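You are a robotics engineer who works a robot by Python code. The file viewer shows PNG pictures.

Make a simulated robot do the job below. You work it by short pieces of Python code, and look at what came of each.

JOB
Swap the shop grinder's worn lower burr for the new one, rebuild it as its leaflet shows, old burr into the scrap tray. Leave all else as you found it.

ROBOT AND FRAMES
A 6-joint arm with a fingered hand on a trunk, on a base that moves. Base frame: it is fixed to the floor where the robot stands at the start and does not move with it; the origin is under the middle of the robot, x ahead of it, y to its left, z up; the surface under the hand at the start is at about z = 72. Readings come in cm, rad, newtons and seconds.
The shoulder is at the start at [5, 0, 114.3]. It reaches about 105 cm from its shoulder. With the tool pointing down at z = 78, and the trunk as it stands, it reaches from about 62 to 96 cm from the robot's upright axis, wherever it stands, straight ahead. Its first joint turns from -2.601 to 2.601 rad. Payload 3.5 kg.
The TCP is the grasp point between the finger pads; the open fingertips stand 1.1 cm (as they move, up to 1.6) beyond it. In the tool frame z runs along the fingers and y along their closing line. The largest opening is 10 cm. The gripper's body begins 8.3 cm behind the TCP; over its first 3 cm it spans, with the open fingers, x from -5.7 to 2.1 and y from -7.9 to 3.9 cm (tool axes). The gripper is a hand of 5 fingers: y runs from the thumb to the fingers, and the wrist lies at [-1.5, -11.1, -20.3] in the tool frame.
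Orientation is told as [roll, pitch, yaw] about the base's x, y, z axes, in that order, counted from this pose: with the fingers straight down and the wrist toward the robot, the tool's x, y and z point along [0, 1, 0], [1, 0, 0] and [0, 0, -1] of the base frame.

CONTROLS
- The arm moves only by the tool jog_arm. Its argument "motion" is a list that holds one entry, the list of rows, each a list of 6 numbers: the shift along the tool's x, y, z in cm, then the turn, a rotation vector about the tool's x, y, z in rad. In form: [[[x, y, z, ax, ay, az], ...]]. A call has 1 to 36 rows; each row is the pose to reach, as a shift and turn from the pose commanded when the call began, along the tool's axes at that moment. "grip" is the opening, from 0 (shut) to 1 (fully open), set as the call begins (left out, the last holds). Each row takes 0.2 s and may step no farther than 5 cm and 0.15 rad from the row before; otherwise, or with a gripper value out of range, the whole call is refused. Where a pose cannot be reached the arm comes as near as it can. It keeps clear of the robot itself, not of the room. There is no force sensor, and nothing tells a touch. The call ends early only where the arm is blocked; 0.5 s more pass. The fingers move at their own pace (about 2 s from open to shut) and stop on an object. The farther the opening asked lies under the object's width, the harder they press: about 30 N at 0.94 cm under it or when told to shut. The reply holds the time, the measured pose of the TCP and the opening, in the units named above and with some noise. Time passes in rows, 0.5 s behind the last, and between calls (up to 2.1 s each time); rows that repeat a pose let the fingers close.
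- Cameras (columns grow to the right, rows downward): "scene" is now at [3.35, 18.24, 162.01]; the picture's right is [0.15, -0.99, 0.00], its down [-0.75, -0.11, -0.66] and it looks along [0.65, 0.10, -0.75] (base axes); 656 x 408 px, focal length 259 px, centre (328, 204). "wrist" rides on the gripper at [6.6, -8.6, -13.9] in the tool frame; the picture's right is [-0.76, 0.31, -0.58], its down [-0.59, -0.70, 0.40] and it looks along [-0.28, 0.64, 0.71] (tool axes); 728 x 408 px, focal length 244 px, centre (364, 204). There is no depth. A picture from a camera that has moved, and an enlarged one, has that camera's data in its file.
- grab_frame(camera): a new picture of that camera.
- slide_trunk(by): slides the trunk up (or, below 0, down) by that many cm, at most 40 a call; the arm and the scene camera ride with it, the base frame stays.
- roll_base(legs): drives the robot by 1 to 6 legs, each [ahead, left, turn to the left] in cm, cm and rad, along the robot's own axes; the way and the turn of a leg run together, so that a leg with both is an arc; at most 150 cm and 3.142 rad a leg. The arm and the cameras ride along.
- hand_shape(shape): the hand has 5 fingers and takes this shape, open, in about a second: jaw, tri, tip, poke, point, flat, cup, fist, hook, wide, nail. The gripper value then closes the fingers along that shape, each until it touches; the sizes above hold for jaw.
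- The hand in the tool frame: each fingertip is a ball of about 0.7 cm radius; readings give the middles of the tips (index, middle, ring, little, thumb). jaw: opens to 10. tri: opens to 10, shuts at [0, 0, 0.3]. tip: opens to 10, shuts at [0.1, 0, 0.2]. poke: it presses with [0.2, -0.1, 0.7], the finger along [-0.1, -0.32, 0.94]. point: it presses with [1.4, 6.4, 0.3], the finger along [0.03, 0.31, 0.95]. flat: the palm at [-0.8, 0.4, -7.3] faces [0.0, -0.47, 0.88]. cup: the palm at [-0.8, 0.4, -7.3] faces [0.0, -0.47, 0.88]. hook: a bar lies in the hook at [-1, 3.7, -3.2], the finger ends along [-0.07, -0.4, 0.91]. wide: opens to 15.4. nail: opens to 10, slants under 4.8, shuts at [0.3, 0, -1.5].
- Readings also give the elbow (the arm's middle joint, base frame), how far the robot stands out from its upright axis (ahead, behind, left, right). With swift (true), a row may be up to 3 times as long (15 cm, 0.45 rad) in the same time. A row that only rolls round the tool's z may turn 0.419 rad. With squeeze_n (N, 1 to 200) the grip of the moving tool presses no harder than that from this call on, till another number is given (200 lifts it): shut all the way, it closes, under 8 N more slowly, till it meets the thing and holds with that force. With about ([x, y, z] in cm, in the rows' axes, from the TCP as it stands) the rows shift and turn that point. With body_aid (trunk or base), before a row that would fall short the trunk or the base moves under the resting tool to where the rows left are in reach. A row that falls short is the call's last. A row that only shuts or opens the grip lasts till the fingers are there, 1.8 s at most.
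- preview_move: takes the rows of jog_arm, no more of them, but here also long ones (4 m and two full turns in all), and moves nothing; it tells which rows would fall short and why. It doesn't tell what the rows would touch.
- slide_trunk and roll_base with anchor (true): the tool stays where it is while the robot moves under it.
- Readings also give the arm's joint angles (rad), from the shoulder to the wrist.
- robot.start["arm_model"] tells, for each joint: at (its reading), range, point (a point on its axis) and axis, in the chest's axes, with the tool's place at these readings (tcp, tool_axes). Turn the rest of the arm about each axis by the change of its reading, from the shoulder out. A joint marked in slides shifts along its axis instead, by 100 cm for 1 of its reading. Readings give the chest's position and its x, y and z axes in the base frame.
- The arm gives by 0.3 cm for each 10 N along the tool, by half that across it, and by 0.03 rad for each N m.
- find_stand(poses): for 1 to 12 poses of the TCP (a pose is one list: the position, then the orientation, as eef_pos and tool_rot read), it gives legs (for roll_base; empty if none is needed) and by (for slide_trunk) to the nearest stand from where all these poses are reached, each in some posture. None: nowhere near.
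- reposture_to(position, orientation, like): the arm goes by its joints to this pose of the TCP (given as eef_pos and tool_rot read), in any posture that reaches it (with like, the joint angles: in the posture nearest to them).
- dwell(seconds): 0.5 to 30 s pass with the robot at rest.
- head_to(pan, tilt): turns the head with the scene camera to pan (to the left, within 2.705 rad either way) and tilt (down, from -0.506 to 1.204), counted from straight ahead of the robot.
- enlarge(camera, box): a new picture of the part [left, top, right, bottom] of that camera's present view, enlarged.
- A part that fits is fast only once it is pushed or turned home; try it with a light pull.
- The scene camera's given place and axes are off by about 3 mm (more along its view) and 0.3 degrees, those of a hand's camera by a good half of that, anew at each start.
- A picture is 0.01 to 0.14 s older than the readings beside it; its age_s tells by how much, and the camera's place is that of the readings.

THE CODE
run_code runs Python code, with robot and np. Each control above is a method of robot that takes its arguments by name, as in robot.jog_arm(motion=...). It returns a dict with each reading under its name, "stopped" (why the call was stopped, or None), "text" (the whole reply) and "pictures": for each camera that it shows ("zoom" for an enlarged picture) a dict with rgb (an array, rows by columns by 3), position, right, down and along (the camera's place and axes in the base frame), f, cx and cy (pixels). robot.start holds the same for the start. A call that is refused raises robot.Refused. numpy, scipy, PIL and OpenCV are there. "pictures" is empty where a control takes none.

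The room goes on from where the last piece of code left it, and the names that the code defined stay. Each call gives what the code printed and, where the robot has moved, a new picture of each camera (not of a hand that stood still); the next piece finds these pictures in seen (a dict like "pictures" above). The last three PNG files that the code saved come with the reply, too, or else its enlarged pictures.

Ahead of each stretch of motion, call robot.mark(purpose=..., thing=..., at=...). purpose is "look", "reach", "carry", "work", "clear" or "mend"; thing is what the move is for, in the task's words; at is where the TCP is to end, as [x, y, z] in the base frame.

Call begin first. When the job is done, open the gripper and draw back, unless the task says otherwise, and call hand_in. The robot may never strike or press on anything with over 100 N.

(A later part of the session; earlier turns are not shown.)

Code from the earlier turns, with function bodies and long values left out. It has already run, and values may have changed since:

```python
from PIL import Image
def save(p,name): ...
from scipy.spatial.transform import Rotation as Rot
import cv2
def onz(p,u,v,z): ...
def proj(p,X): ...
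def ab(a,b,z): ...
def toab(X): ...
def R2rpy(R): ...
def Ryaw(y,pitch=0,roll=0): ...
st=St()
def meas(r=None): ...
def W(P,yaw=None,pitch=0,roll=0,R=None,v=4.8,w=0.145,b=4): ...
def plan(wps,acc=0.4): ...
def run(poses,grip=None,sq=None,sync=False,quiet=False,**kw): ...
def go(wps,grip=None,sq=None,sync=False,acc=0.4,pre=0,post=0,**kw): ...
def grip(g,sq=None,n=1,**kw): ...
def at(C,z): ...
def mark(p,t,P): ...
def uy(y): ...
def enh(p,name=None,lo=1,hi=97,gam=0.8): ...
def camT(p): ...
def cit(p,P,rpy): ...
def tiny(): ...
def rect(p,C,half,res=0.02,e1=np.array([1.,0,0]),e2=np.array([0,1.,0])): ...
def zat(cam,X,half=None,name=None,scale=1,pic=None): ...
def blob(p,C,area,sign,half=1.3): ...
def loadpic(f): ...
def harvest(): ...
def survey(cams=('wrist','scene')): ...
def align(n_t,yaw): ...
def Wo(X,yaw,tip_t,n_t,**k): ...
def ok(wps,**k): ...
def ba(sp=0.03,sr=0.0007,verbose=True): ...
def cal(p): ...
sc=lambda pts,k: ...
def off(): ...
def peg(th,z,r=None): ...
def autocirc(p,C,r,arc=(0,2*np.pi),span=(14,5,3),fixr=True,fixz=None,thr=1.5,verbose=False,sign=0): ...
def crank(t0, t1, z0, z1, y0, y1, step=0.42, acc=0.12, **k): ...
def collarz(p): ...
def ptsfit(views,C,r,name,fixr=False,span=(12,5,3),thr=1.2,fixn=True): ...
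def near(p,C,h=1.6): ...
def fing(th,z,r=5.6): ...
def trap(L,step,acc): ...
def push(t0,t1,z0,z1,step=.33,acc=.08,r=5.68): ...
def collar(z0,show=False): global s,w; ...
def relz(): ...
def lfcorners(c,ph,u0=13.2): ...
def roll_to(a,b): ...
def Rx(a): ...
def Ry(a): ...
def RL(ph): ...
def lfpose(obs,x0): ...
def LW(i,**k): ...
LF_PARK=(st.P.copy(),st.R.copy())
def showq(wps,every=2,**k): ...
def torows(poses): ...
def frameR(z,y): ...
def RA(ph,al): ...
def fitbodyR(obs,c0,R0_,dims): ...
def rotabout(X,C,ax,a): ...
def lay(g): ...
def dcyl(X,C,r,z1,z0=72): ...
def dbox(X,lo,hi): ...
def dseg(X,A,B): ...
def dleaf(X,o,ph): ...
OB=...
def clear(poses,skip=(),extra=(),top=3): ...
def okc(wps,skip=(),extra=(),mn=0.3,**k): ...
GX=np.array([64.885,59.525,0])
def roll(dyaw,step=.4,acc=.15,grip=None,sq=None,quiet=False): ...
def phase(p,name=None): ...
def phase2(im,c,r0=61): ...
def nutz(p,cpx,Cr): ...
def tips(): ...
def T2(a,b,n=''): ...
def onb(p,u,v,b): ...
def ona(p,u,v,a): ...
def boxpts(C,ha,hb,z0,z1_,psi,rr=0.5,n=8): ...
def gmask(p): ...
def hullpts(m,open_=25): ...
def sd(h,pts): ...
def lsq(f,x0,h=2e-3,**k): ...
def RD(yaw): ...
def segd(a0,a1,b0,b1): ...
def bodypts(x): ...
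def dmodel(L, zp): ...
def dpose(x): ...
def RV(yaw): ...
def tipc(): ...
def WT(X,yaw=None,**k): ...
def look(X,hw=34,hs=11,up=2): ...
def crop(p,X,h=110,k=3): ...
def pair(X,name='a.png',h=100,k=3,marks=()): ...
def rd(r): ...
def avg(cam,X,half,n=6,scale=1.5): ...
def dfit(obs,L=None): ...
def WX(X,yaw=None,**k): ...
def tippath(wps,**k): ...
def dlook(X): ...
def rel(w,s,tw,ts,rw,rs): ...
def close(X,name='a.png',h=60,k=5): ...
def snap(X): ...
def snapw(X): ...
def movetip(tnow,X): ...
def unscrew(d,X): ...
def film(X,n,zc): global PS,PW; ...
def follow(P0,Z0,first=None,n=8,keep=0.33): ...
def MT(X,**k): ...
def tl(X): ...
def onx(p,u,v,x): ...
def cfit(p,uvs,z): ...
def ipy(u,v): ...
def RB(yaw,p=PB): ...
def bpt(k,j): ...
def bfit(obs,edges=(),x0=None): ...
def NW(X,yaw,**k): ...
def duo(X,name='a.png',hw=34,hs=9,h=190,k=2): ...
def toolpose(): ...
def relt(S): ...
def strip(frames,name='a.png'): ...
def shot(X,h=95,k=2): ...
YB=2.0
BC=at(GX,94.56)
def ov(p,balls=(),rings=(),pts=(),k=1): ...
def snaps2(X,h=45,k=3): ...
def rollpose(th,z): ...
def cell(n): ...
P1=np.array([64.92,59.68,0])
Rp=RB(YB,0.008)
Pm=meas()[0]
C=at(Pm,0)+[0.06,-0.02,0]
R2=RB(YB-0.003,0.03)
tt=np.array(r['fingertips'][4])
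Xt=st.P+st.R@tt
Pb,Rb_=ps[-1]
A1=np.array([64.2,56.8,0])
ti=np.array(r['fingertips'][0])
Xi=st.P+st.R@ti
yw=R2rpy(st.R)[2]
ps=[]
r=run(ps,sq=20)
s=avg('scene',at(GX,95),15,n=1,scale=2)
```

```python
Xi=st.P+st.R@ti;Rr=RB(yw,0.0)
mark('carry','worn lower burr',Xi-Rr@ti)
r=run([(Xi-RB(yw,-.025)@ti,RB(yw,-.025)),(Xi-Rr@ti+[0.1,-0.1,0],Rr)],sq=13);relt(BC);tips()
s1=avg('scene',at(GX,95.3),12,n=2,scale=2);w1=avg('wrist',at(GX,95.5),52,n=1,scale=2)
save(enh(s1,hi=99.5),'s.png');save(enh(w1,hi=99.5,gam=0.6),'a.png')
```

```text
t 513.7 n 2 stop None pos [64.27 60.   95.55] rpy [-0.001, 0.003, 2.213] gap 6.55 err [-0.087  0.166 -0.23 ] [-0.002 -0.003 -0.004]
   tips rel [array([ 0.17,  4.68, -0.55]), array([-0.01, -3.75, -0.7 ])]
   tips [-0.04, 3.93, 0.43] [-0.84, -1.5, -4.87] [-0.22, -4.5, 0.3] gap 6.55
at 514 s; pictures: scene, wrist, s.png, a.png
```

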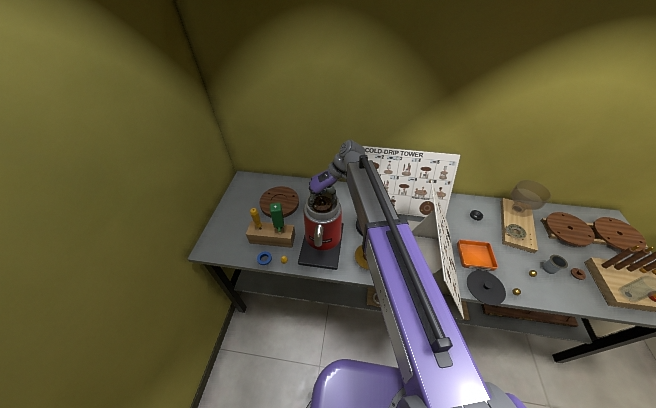

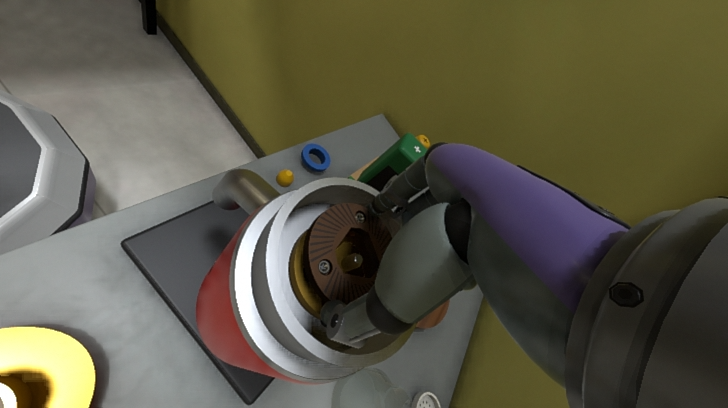

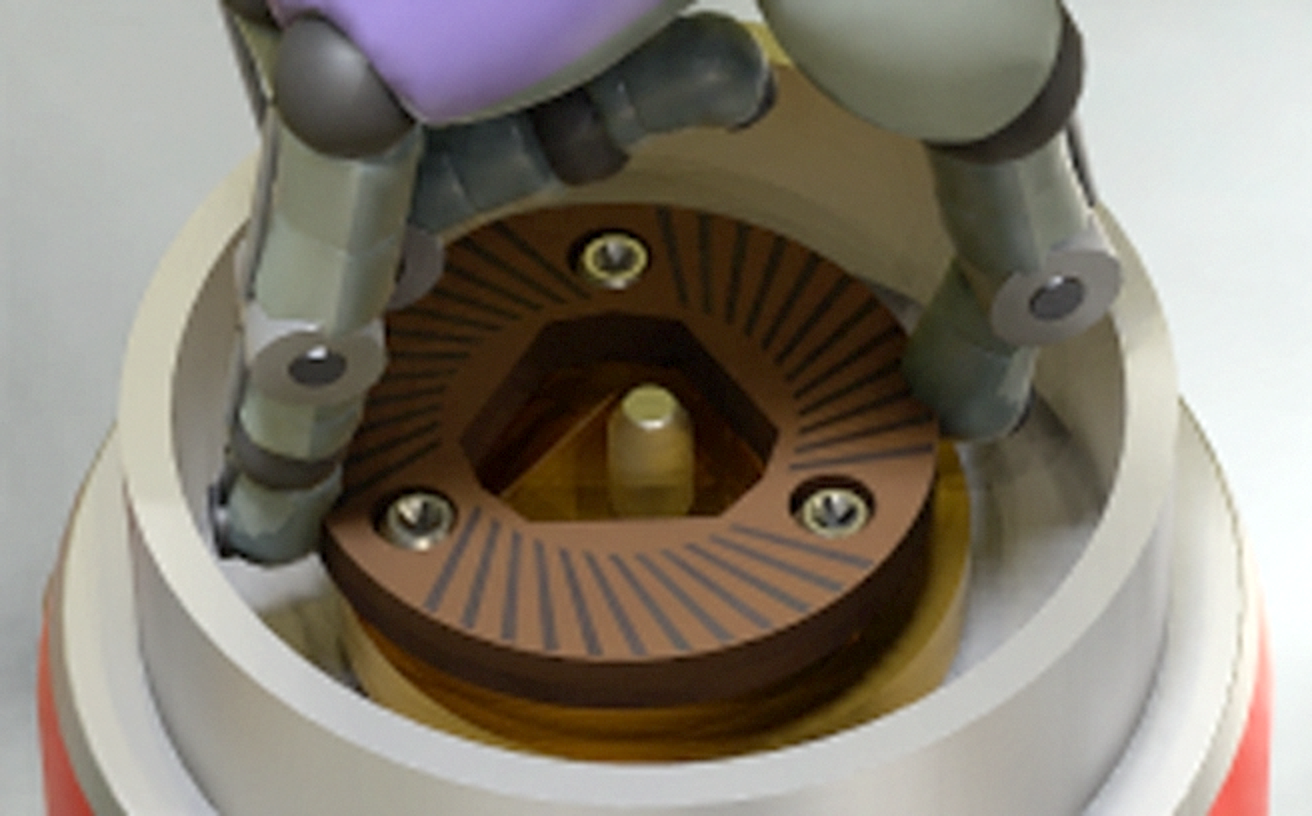

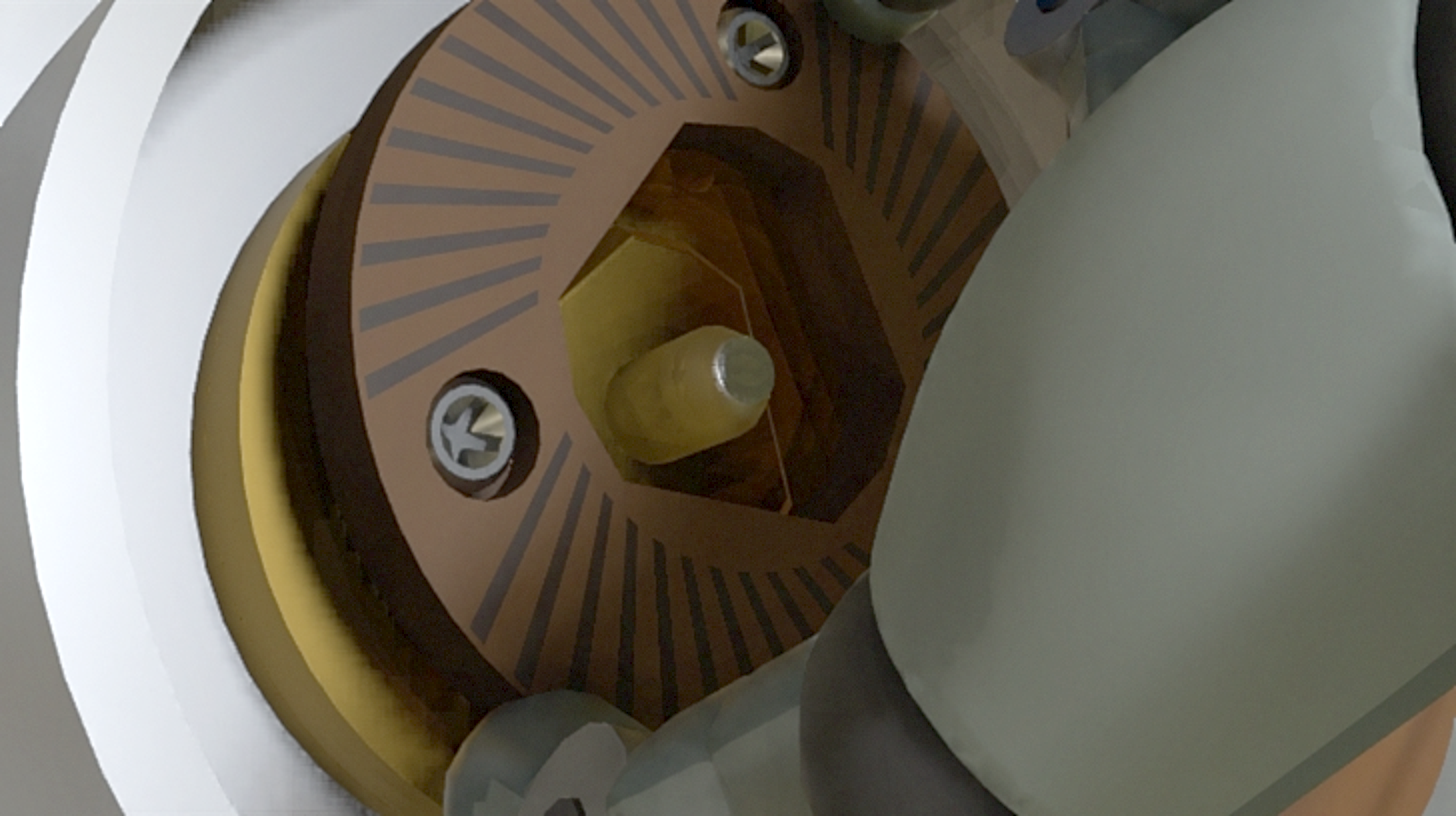

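```python
obs=[(w1,1,'h',(483,435)),(w1,2,'h',(761,42)),(w1,1,-1,(559,299)),(w1,1,0,(572,395)),(w1,1,1,(622,481)),(w1,2,1,(685,123)),(w1,2,0,(757,127)),(w1,2,-1,(823,168)),(w1,0,1,(904,381)),(w1,0,0,(881,469)),(w1,0,-1,(834,522)),
(s1,0,'h',(611,255)),(s1,1,'h',(832,507)),(s1,2,'h',(414,516)),(s1,0,1,(540,320)),(s1,0,0,(612,311)),(s1,0,-1,(680,322)),(s1,2,-1,(456,443)),(s1,2,0,(480,488)),(s1,2,1,(532,521)),(s1,1,-1,(718,516)),(s1,1,0,(765,474)),(s1,1,1,(779,425))]
xb3=bfit(obs,[],[64.4,59.7,95.7,0.,0.,.5]);Rm=dpose(xb3)
P,R=meas();ft=np.array(st.last['fingertips']);Rh=Rm@Rot.from_rotvec([0,0,R2rpy(R)[2]-xb3[5]]).as_matrix()
print('tips in burr (along closing, across, up)',[np.round(Rh.T@(P+R@f-xb3[:3]),2) for f in ft[[0,4]]]);BT=R.T@(xb3[:3]-P);print('burr top centre in tool',BT,R.T@Rm[:,2])
sT=avg('scene',ab(82,-32,73),42,n=3,scale=1.8);im=enh(sT,hi=99.5)['rgb'].copy()
for a_ in (72.4,85.5):
    for b_ in (-17.7,-31.3):
        u,v=proj(sT,ab(a_,b_,74.6));cv2.circle(im,(int(u),int(v)),3,(0,255,0),-1)
Image.fromarray(im).save('s.png');print(list(OB.keys()));print(LF_PARK)
```

```text
[64.476 59.7   95.81  -0.022  0.061  0.478] res 0.08 0.037 normal [0.061 0.022 0.998]
tips in burr (along closing, across, up) [array([ 4.28, -0.1 , -0.78]), array([-4.15, -0.27, -0.45])]
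burr top centre in tool [ 0.014 -0.365 -0.259] [-0.063 -0.022 -0.998]
['body', 'plate', 'spout', 'block', 'green', 'yellow', 'leafF', 'leafR', 'hopper', 'wall', 'table', 'cup', 'flask']
(array([70.949, 17.621, 96.192]), array([[-0.866, -0.353,  0.354],
       [-0.478,  0.793, -0.378],
       [-0.147, -0.497, -0.855]]))
at 514 s; pictures: s.png
```

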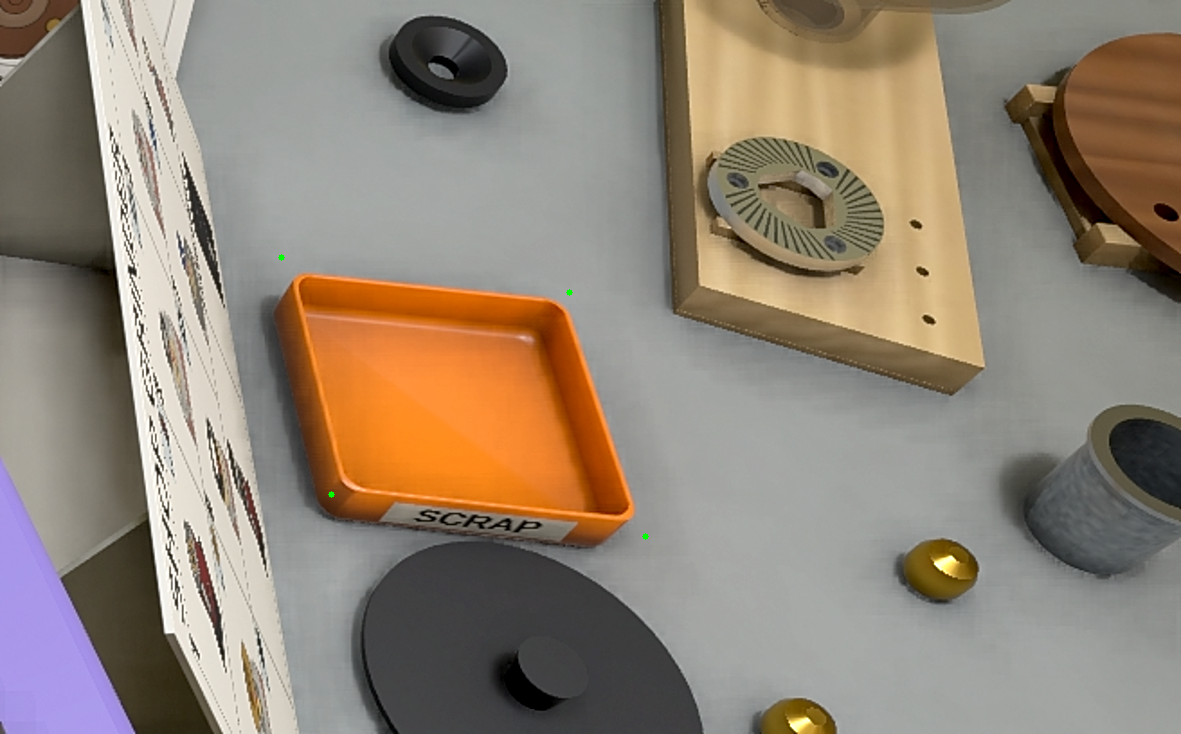

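```python
cs=[toab(onz(sT,*uv,74.6)) for uv in [(303,277),(562,300),(633,515),(345,485)]];print(np.round(cs,1));TC=np.mean(cs,0);print(TC)
YT=1.055;TRAY=ab(TC[0],TC[1],72.5)
Rt=Rot.from_rotvec([0.0,0.0,0]).as_matrix()@RB(YT,0.02)@Rot.from_rotvec([0,0.05,0]).as_matrix();print('burr normal there',Rt@(R.T@Rm[:,2]))
Rt2=RB(YT,0.02)@Rot.from_rotvec([0,-0.05,0]).as_matrix();print(Rt2@(R.T@Rm[:,2]))
if (Rt2@(R.T@Rm[:,2]))[2]>(Rt@(R.T@Rm[:,2]))[2]: Rt=Rt2
P0=st.P.copy();Tt_=at(TRAY,76.2)+0.6*uy(YT)
wps=[W(P0+[0.15,-0.15,3.0],v=1.2,b=1.2),W(ab(78.5,34,102.3),R=RB(2.1,0),v=3,b=4),W(ab(78.5,-9,102.3),R=RB(1.3,0),v=4.3,b=7),W(at(Tt_,87),R=Rt,v=4.3,b=6),W(Tt_,R=Rt,v=3.2)]
ps=plan(wps,0.25);print(len(ps));clear(ps[4:],skip=('table',),extra=[('burr',(0,0,0.5),3.9)]);print(ok(wps,acc=0.25))
for P_,R_ in ps: print(np.round(toab(P_),1),end=' ')
```

```text
[[ 84.5 -18.6  74.6]
 [ 85.  -30.8  74.6]
 [ 73.4 -31.   74.6]
 [ 73.  -18.4  74.6]]
[ 78.96  -24.702  74.6  ]
burr normal there [ 0.097 -0.057  0.994]
[ 0.01  -0.008  1.   ]
26
clear: [(('burr', 'leafF'), -0.6, 10), (('tips', 'leafF'), 2.7, 10), (('burr', 'body'), 2.9, 1)]
True
[78.  40.4 96.4] [78.1 40.4 97.5] [78.1 40.  98.6] [78.2 38.8 99.6] [ 78.3  36.5 100.9] [ 78.5  33.7 101.9] [ 78.5  30.4 102.3] [ 78.5  26.2 102.3] [ 78.5  22.  102.3] [ 78.5  17.8 102.3] [ 78.5  13.6 102.3] [ 78.5   9.3 102.3] [ 78.5   5.1 102.3] [ 78.5   0.9 102.3] [ 78.5  -3.3 102.3] [ 78.5  -7.5 101.4] [ 78.7 -11.2  99.6] [ 78.8 -14.4  96.9] [ 79.  -17.4  93.9] [ 79.2 -20.4  90.9] [ 79.3 -22.8  87.6] [ 79.4 -24.   84.5] [ 79.4 -24.3  81.4] [ 79.4 -24.3  78.5] [ 79.4 -24.3  76.8] [ 79.4 -24.3  76.2]
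at 514 s; pictures: scene, wrist
```

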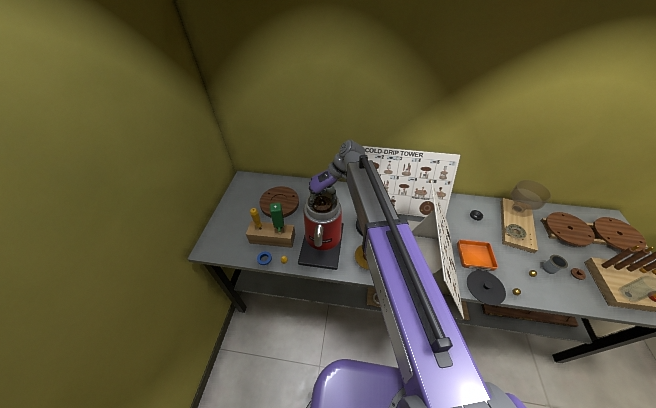

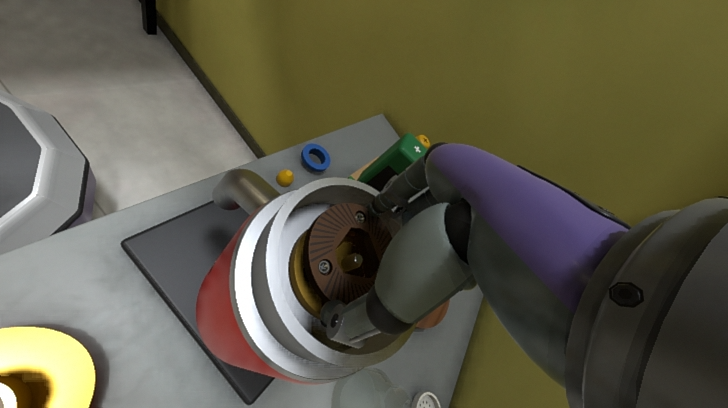

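```python
mark('carry','worn lower burr',at(Tt_,73.3))
r=go(wps,acc=0.25);tips()
w1=avg('wrist',at(TRAY,74),95,n=1,scale=1.5);s1=avg('scene',at(TRAY,75),24,n=2,scale=1.5);enh(w1,'a.png',hi=99.5);enh(s1,'s.png',hi=99.5)
```

```text
t 520.0 n 26 stop None pos [82.96 -2.18 76.29] rpy [-0.054, 0.018, 1.053] gap 6.34 err [-0.024  0.027  0.09 ] [-0.    -0.004 -0.002]
   tips [0.13, 3.9, 0.35] [-0.84, -1.5, -4.87] [-0.06, -4.43, 0.38] gap 6.34
at 520 s; pictures: scene, wrist, a.png, s.png
```

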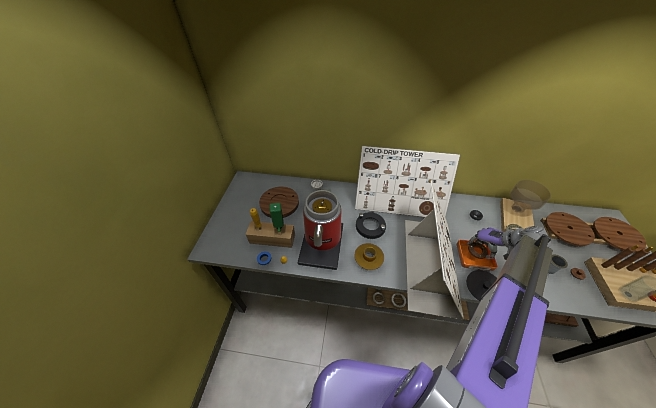

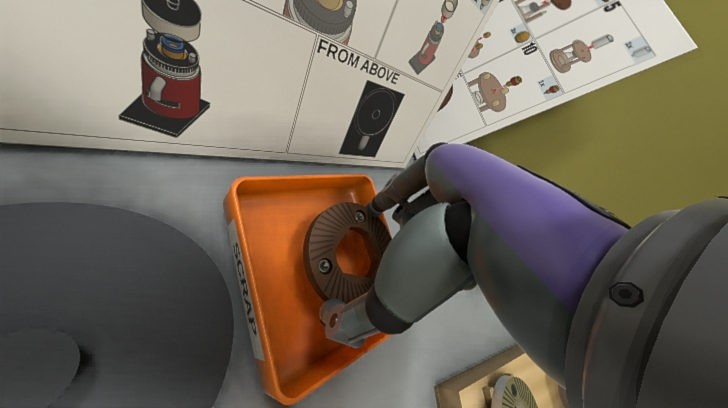

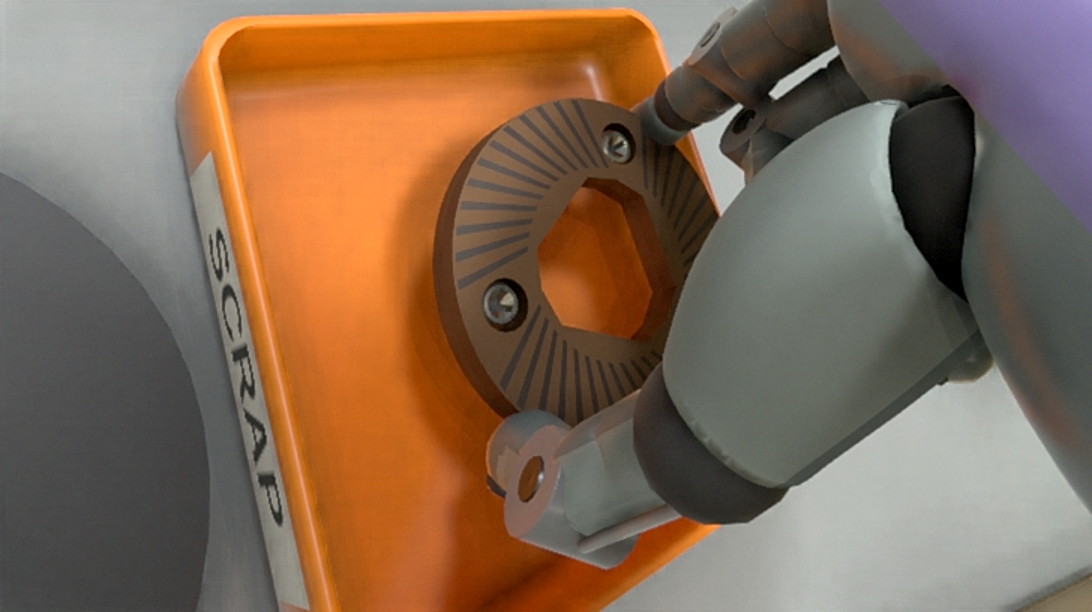

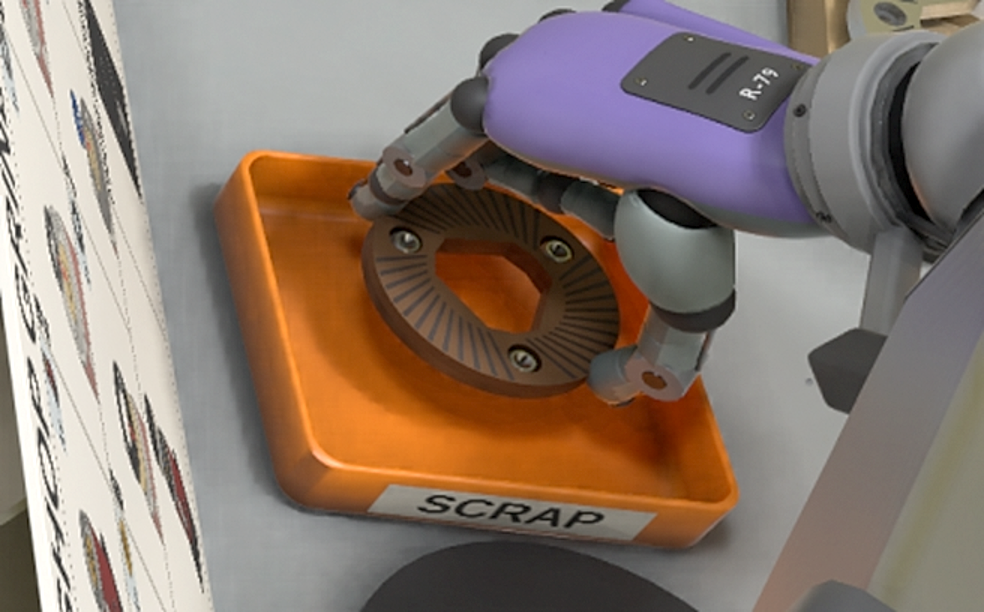

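```python
T=at(st.P,73.5)-0.2*uy(YT)
mark('carry','worn lower burr',T)
r=go([W(at(T,74.3),v=1.0,b=0.3),W(T,v=0.35)]);tips()
mark('clear','worn lower burr',at(T,78))
r=go([W(at(T,75.5),v=1.2,b=1),W(at(T,78),R=RB(YT,0),v=2)],grip=0.76,pre=3);tips()
w1=avg('wrist',at(TRAY,73.3),50,n=2,scale=2);s1=avg('scene',at(TRAY,73.3),12,n=4,scale=2);enh(w1,'a.png',hi=99.5);enh(s1,'s.png',hi=99.5)
```

```text
t 521.5 n 5 stop None pos [82.89 -2.25 73.65] rpy [-0.054, 0.018, 1.053] gap 6.34 err [0.004 0.131 0.15 ] [-0.    -0.004 -0.002]
   tips [0.13, 3.9, 0.35] [-0.84, -1.5, -4.87] [-0.06, -4.43, 0.38] gap 6.34
t 523.9 n 7 stop None pos [82.97 -2.22 78.13] rpy [-0.003, 0.005, 1.054] gap 6.49 err [0.084 0.161 0.13 ] [-0.006 -0.    -0.001]
   tips [0.08, 4.53, 0.17] [-0.77, -1.19, -3.21] [0.03, -4.62, 0.23] gap 6.49
at 525 s; pictures: scene, wrist, a.png, s.png
```

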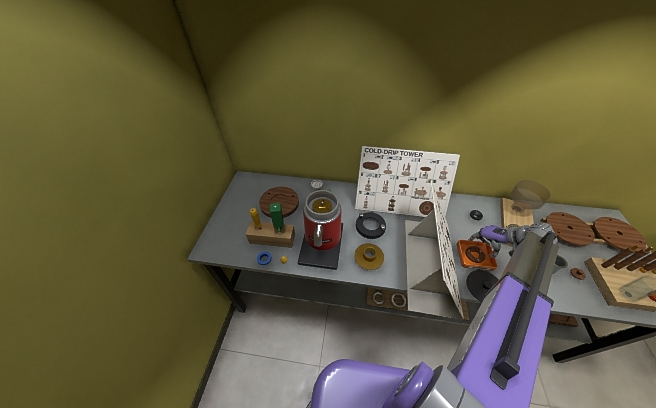

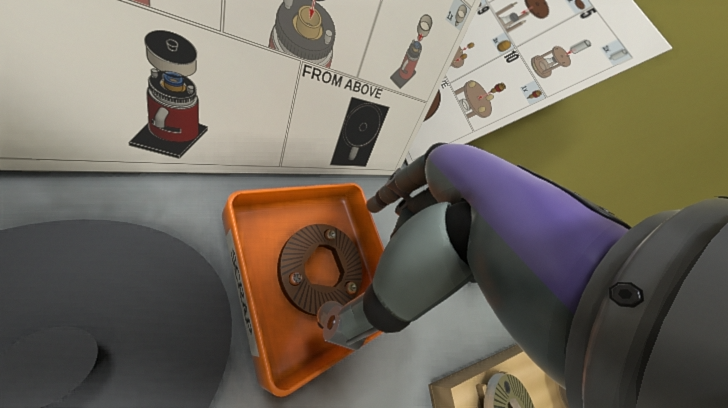

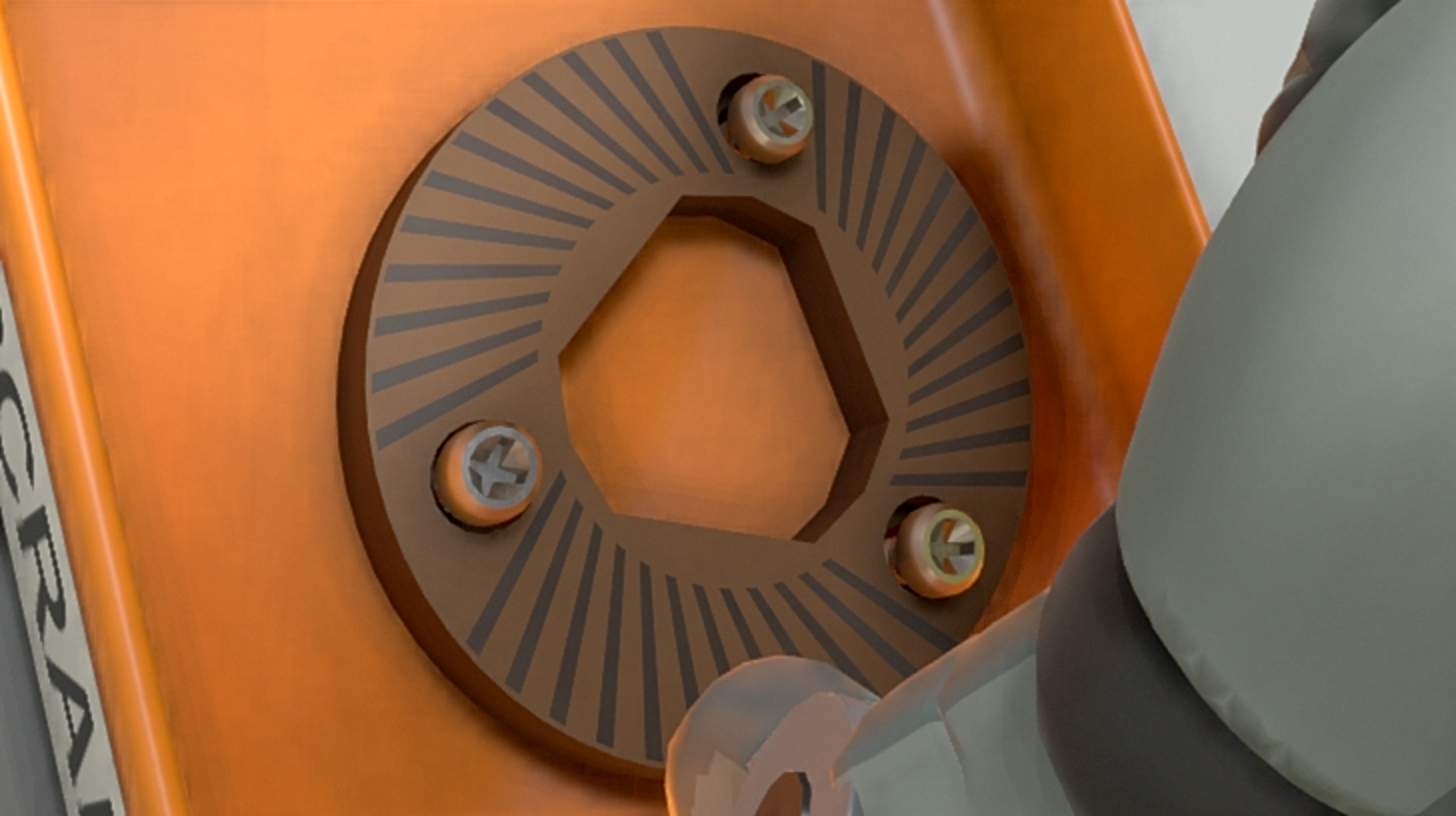

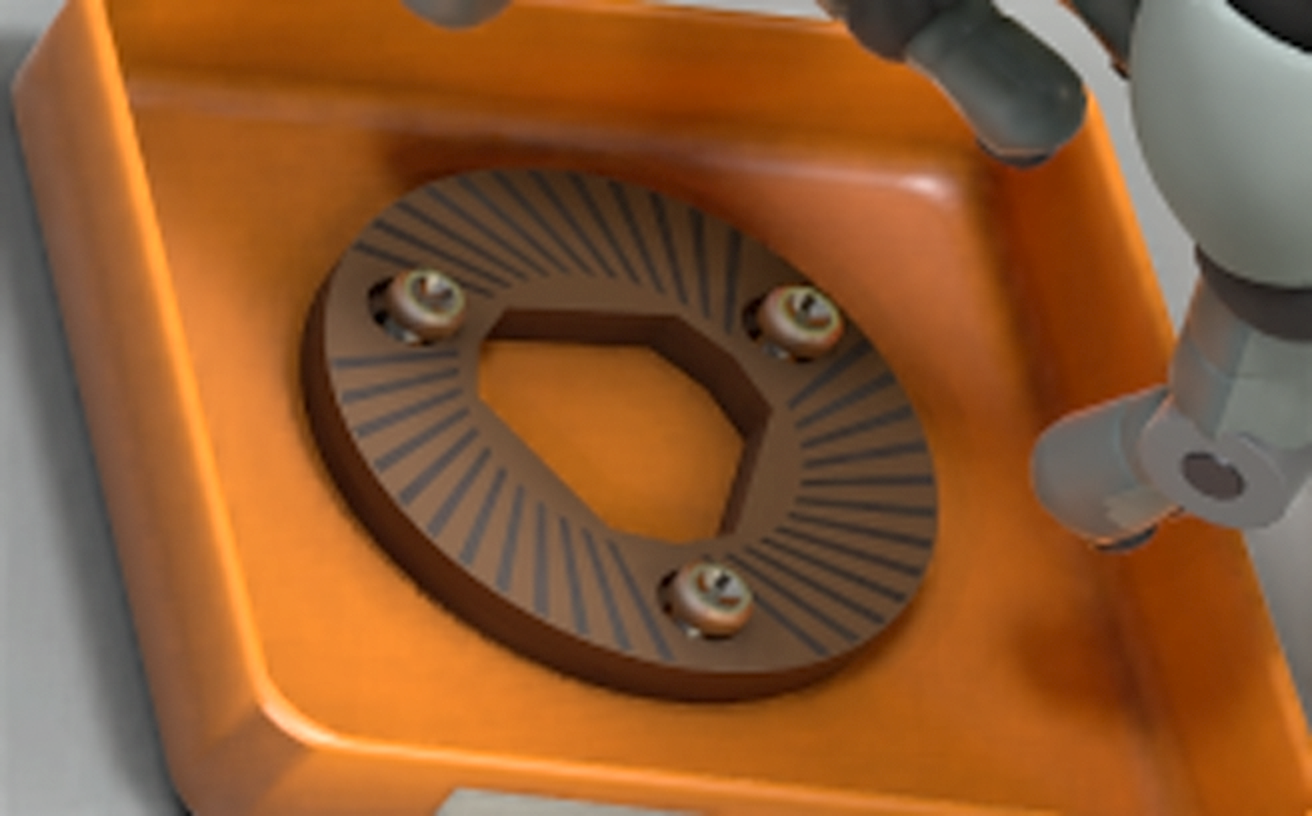

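```python
obs=[(w1,1,-1,(558,355)),(w1,1,0,(567,443)),(w1,1,1,(612,515)),(w1,2,1,(682,196)),(w1,2,0,(752,197)),(w1,2,-1,(815,228)),(w1,0,1,(888,419)),(w1,0,0,(868,491)),(w1,0,-1,(815,543)),
(s1,2,-1,(505,309)),(s1,2,0,(479,345)),(s1,2,1,(478,395)),(s1,1,-1,(607,530)),(s1,1,0,(670,545)),(s1,1,1,(722,535)),(s1,0,-1,(772,408)),(s1,0,0,(738,352)),(s1,0,1,(678,315))]
xo=bfit(obs,[(w1,(690,27)),(w1,(367,350)),(w1,(1030,400)),(w1,(520,700))],[82.7,-2.5,73.3,0.,0.,-.68]);Rm=dpose(xo)
xw=bfit([o for o in obs if o[0] is w1],[(w1,(690,27)),(w1,(367,350)),(w1,(1030,400)),(w1,(520,700))],xo)
HD=[T2((w1,*a),(s1,*b),'head%d'%k) for k,(a,b) in enumerate((((953,545),(808,308)),((503,462),(718,585)),((784,112),(433,292))))]
for k in range(3): print(np.round(HD[k]-(xo[:3]+Rm@bpt(k,'h')),2))
NB0=np.array([99.9,-16.9,76.5])
s2=avg('scene',NB0,11,n=5,scale=2);enh(s2,'s.png',hi=99.5);w2=avg('wrist',NB0,34,n=3,scale=1.5);enh(w2,'a.png',hi=99.5)
```

```text
[82.888 -2.519 73.14  -0.002 -0.009 -0.688] res 0.16 0.047 normal [-0.009  0.002  1.   ]
[82.906 -2.51  73.042  0.008 -0.004 -0.679] res 0.03 0.016 normal [-0.004 -0.008  1.   ]
head0 [85.03 -4.36 73.76] ab [ 80.78 -26.89  73.76] [0.05 0.05]
head1 [80.17 -3.51 73.82] ab [ 76.33 -24.78  73.82] [0.03 0.03]
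head2 [83.32  0.14 73.73] ab [ 80.33 -22.11  73.73] [0.03 0.03]
[-0.02 -0.06  0.6 ]
[-0.09 -0.    0.71]
[-0.03 -0.1   0.59]
at 529 s; pictures: s.png, a.png
```

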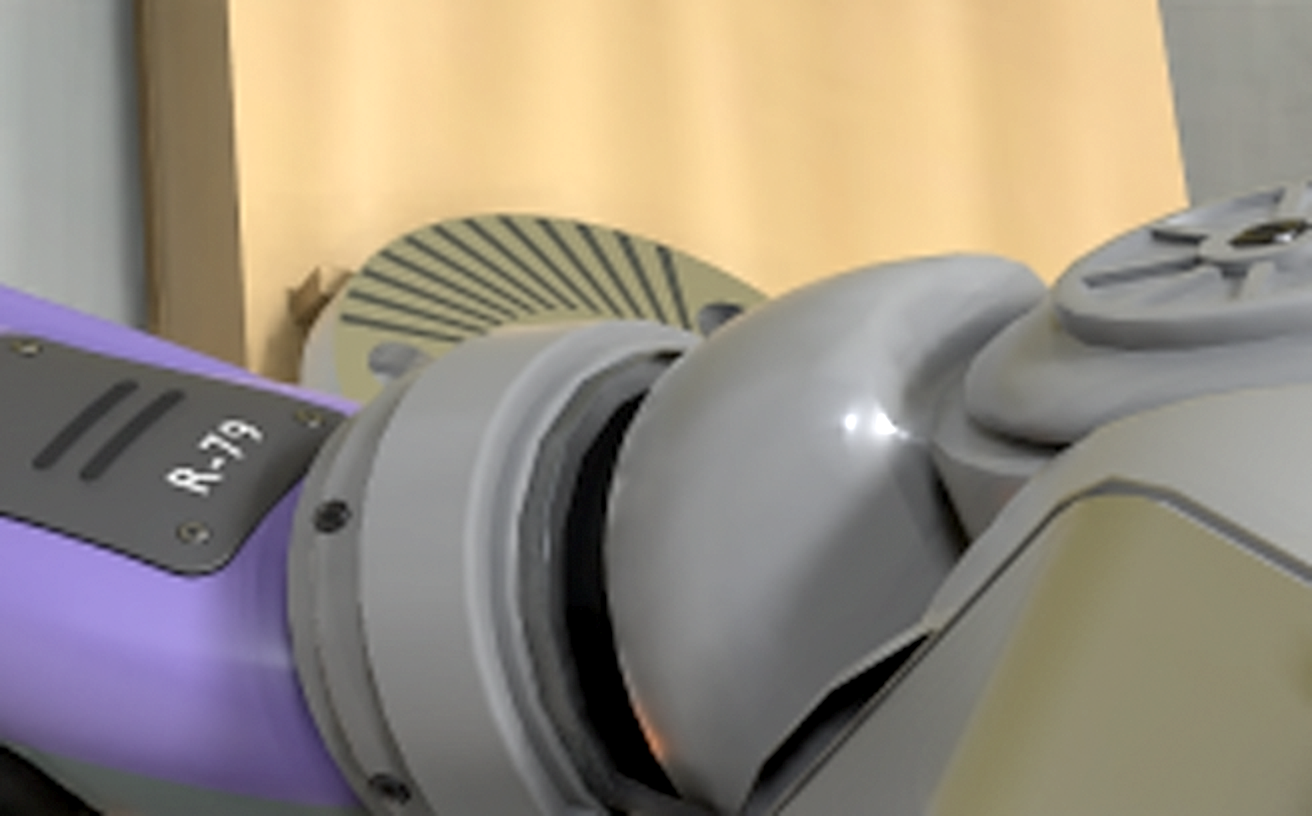

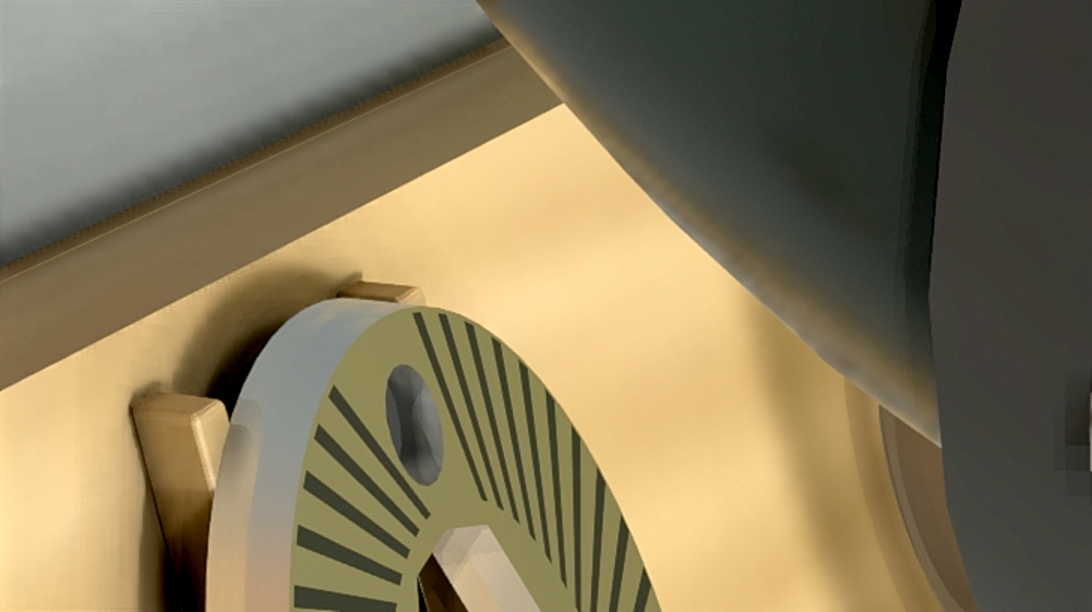

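```python
x_,y_,h_=st.last['robot x, y, heading'];d=ab(18,0,0)[:2]-[x_,y_]
leg=[float(d@[np.cos(h_),np.sin(h_)]),float(d@[-np.sin(h_),np.cos(h_)]),0.];print(leg)
mark('reach','burr screw',at(HD[1],75.5))
r=robot.roll_base(legs=[leg],anchor=True);st.last=r;print(r['text'][:700]);P,R=meas();print(P-st.P);st.P=P-np.array([0.03,0.08,0.1]);st.R=Ryaw(R2rpy(R)[2])
w1=avg('wrist',at(TRAY,73.3),50,n=2,scale=2);s1=avg('scene',at(TRAY,73.3),12,n=4,scale=2);enh(w1,'a.png',hi=99.5);enh(s1,'s.png',hi=99.5)
```

```text
[6.306473789126441, -9.983029580631337, 0.0]
t: 532.3
eef_pos: [83.1, -2.06, 77.93]
tool_rot: [-0.003, 0.005, 1.054]
finger_gap: 6.49
shape: tip
fingertips: [[0.08, 4.53, 0.17], [-0.77, -1.19, -3.21], [-2.26, -1.79, -4.1], [-3.38, -1.65, -4.94], [0.03, -4.62, 0.23]]
joint angles: [0.59, 1.213, 0.0, 0.155, 0.691, -1.168, -1.641]
elbow: [69.91, -9.2, 101.69]
trunk travel left (down, up): [-70.1, 0.9]
robot x, y, heading: [17.8, 5.16, 0.272]
stands out: [67.2, 33.5, 31.8, 39.4]
chest position: [17.67, 5.08, 120.73]
chest axes: [[0.9638, 0.2668, -0.001], [-0.2668, 0.9638, 0.0001], [0.001, 0.0002, 1.0]]
head pan, tilt: [0.152, 0.853]
[ 0.214  0.321 -0.07 ]
at 534 s; pictures: scene, wrist, a.png, s.png
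```

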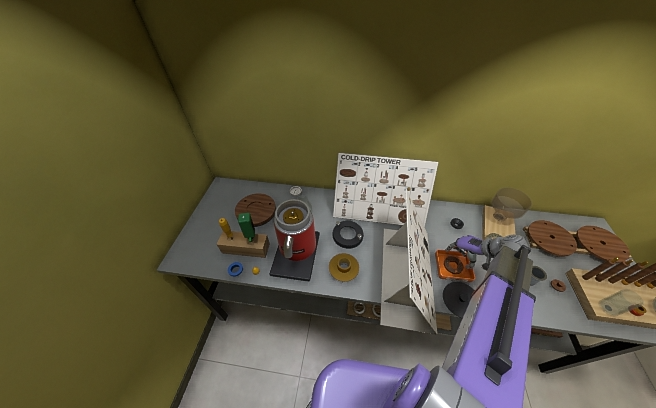

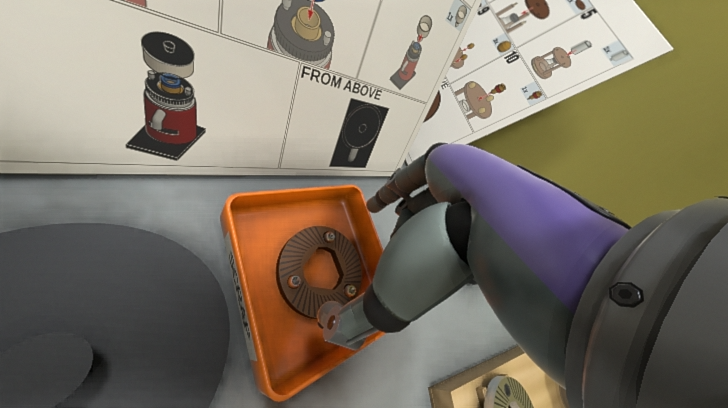

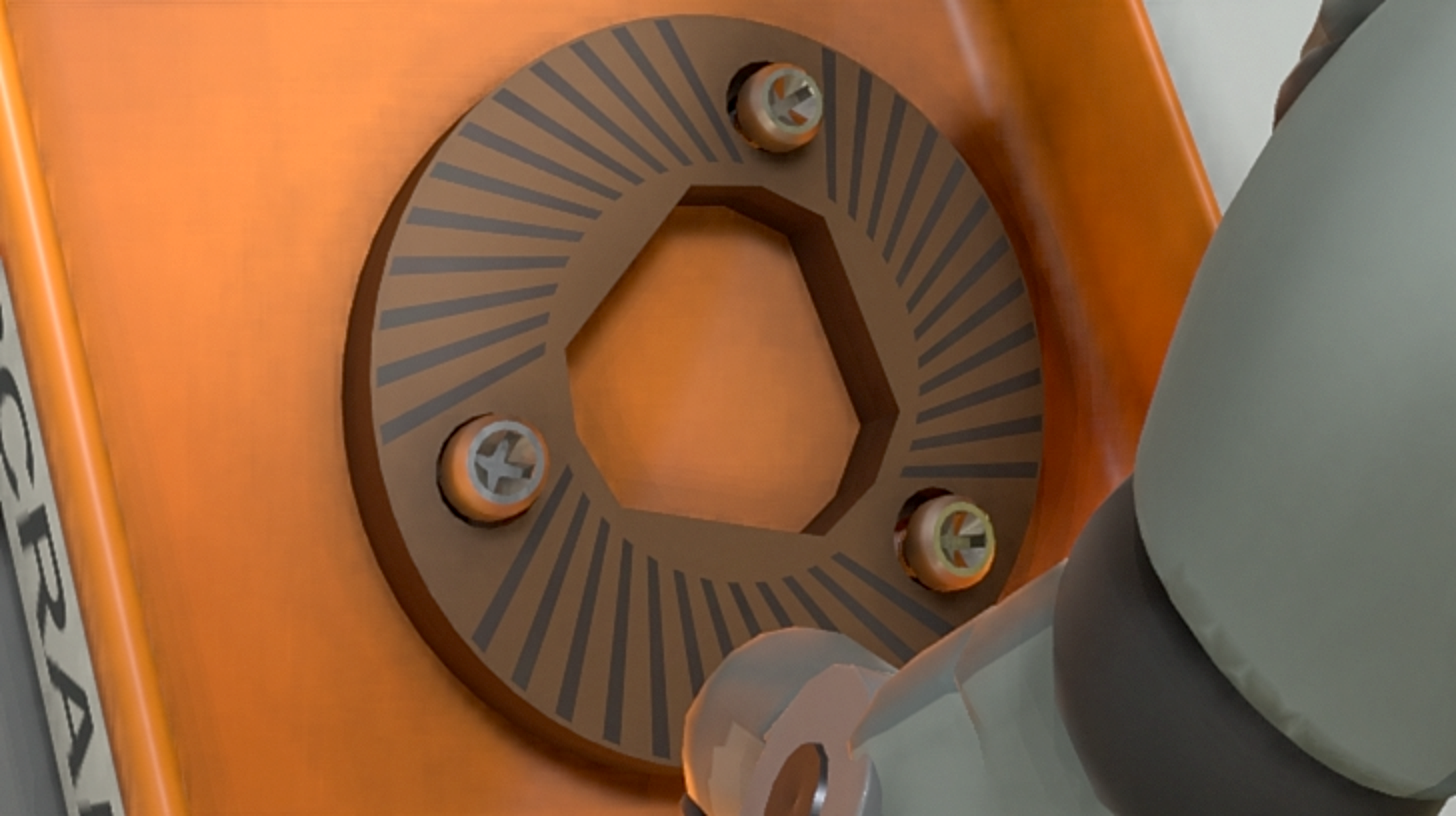

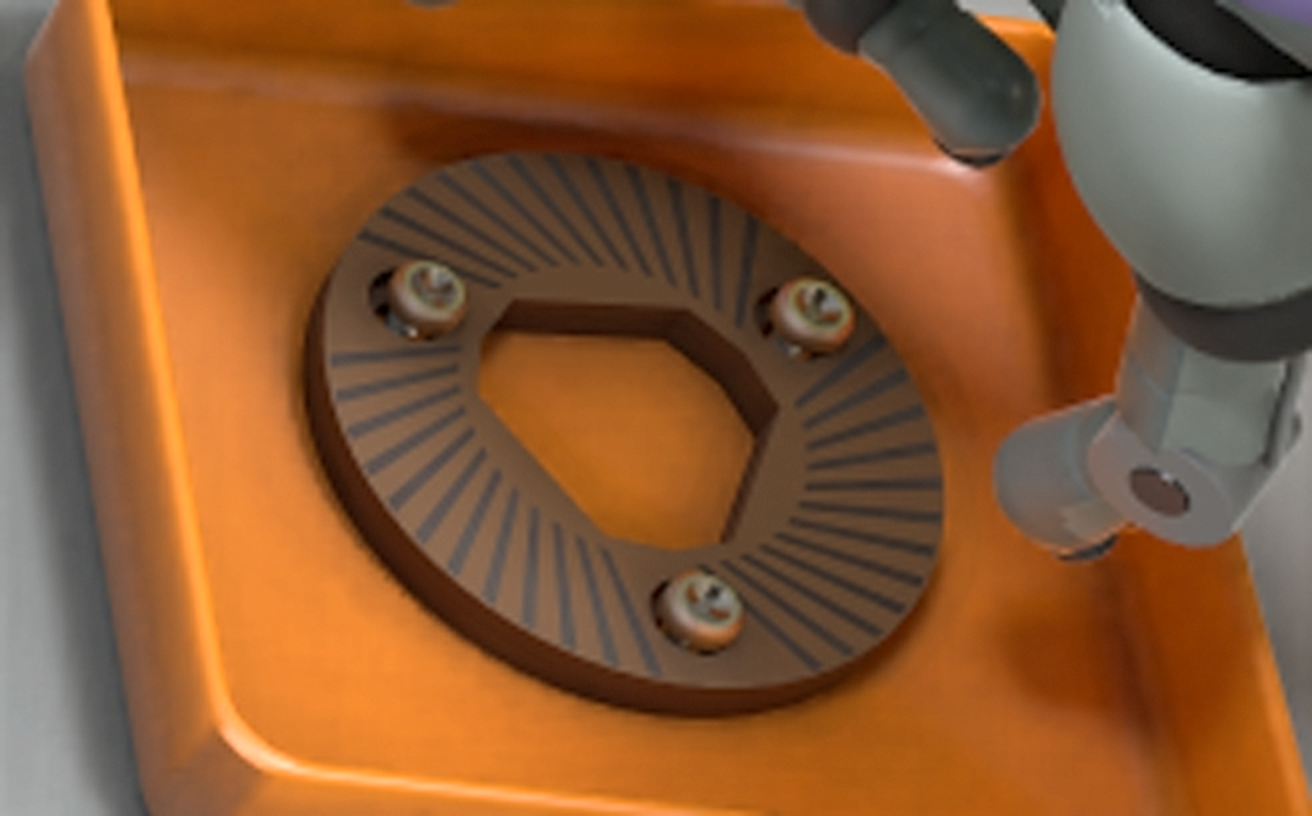

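```python
obs=[(w1,1,-1,(565,348)),(w1,1,0,(577,437)),(w1,1,1,(621,508)),(w1,2,1,(690,186)),(w1,2,0,(761,186)),(w1,2,-1,(824,218)),(w1,0,1,(899,410)),(w1,0,0,(878,483)),(w1,0,-1,(826,535)),
(s1,2,-1,(512,298)),(s1,2,0,(481,342)),(s1,2,1,(477,394)),(s1,1,-1,(602,540)),(s1,1,0,(667,553)),(s1,1,1,(722,543)),(s1,0,-1,(780,407)),(s1,0,0,(748,347)),(s1,0,1,(688,308))]
ed=[(w1,(700,14)),(w1,(372,350)),(w1,(1042,390)),(w1,(525,695))]
xo=bfit(obs,ed,xo);Rm=dpose(xo);xw=bfit([o for o in obs if o[0] is w1],ed,xo)
HW=((967,540),(509,457),(794,102));HS=((819,303),(711,598),(436,286))
HD=[T2((w1,*a),(s1,*b),'head%d'%k) for k,(a,b) in enumerate(zip(HW,HS))]
for k in range(3): print(np.round(HD[k]-(xo[:3]+Rm@bpt(k,'h')),2),'wrist only',np.round(onz(w1,*HW[k],xw[2]+0.68),2))
NH=[onz(sT,*uv,76.5) for uv in ((737,180),(827,170),(836,244))];NC=np.mean(NH,0)
print(np.round(NH,2),NC,[round(float(np.arctan2(*(h-NC)[1::-1])),2) for h in NH],[round(float(np.linalg.norm(h-NC)),2) for h in NH]);tiny()
```

```text
[82.904 -2.49  73.197  0.001 -0.021 -0.684] res 0.13 0.042 normal [-0.021 -0.001  1.   ]
[82.904 -2.491 73.264  0.002  0.002 -0.676] res 0.03 0.015 normal [ 0.002 -0.002  1.   ]
head0 [85.11 -4.36 73.76] ab [ 80.86 -26.92  73.76] [0.02 0.02]
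head1 [80.17 -3.5  73.92] ab [ 76.33 -24.77  73.92] [0.02 0.02]
head2 [83.3   0.15 73.86] ab [ 80.32 -22.09  73.86] [0.03 0.03]
[ 0.04 -0.1   0.52] wrist only [85.02 -4.37 73.94]
[-0.12 -0.01  0.78] wrist only [80.18 -3.49 73.94]
[-0.05 -0.13  0.65] wrist only [83.28  0.13 73.94]
[[ 99.6  -13.96  76.5 ]
 [102.12 -18.08  76.5 ]
 [ 97.37 -18.31  76.5 ]] [ 99.695 -16.784  76.5  ] [1.6, -0.49, -2.56] [2.82, 2.75, 2.79]
at 534 s; pictures: t.png
```

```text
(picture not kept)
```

```python
HD=[np.array([85.05,-4.36,73.87]),np.array([80.18,-3.49,73.87]),np.array([83.29,0.13,73.87])]
def pose_for(H,yaw,dz,p=0.09,o=np.array([0.03,0.08,0.1])):
    """hand pose that has the middle of the pinch dz over the top of head H"""
    Rr=RB(yaw,p);m=np.array([0.11,0.055,0.255]);return H+[0,0,dz]-Rr@m-o,Rr
def pinchrel(H):
    P,R=meas();ft=np.array(st.last['fingertips']);Q=Ryaw(R2rpy(R)[2]);a,b=[Q.T@(P+R@f-H) for f in ft[[0,4]]]
    print('   index',np.round(a,2),'thumb',np.round(b,2));m=(a+b)/2;m[1]+=0.06;return Q@np.array([m[0],m[1],0]),-(a[2]+b[2])/2
H=HD[2];YP=1.41
T,Rr=pose_for(H,YP,1.0)
mark('reach','burr screw',T-[0,0,1.1])
go([W(T+[0,0,1.6],R=Rr,v=0.9,w=0.07,b=0.5),W(T,R=Rr,v=0.6)],grip=0.115,sq=12,pre=1,post=2);e,hz=pinchrel(H);print(e,hz)
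a,b=duo(H+[0,0,.4],hw=45,h=190,k=2)
```

```text
t 539.0 n 12 stop None pos [83.4   0.03 75.09] rpy [0.005, 0.092, 1.409] gap 1.14 err [0.037 0.029 0.061] [-0.001  0.005 -0.001]
   index [-0.04  1.22 -0.9 ] thumb [-0.13 -1.48 -1.01]
[ 0.076 -0.084  0.   ] 0.9536162110409592
at 539 s; pictures: scene, wrist, a.png
```

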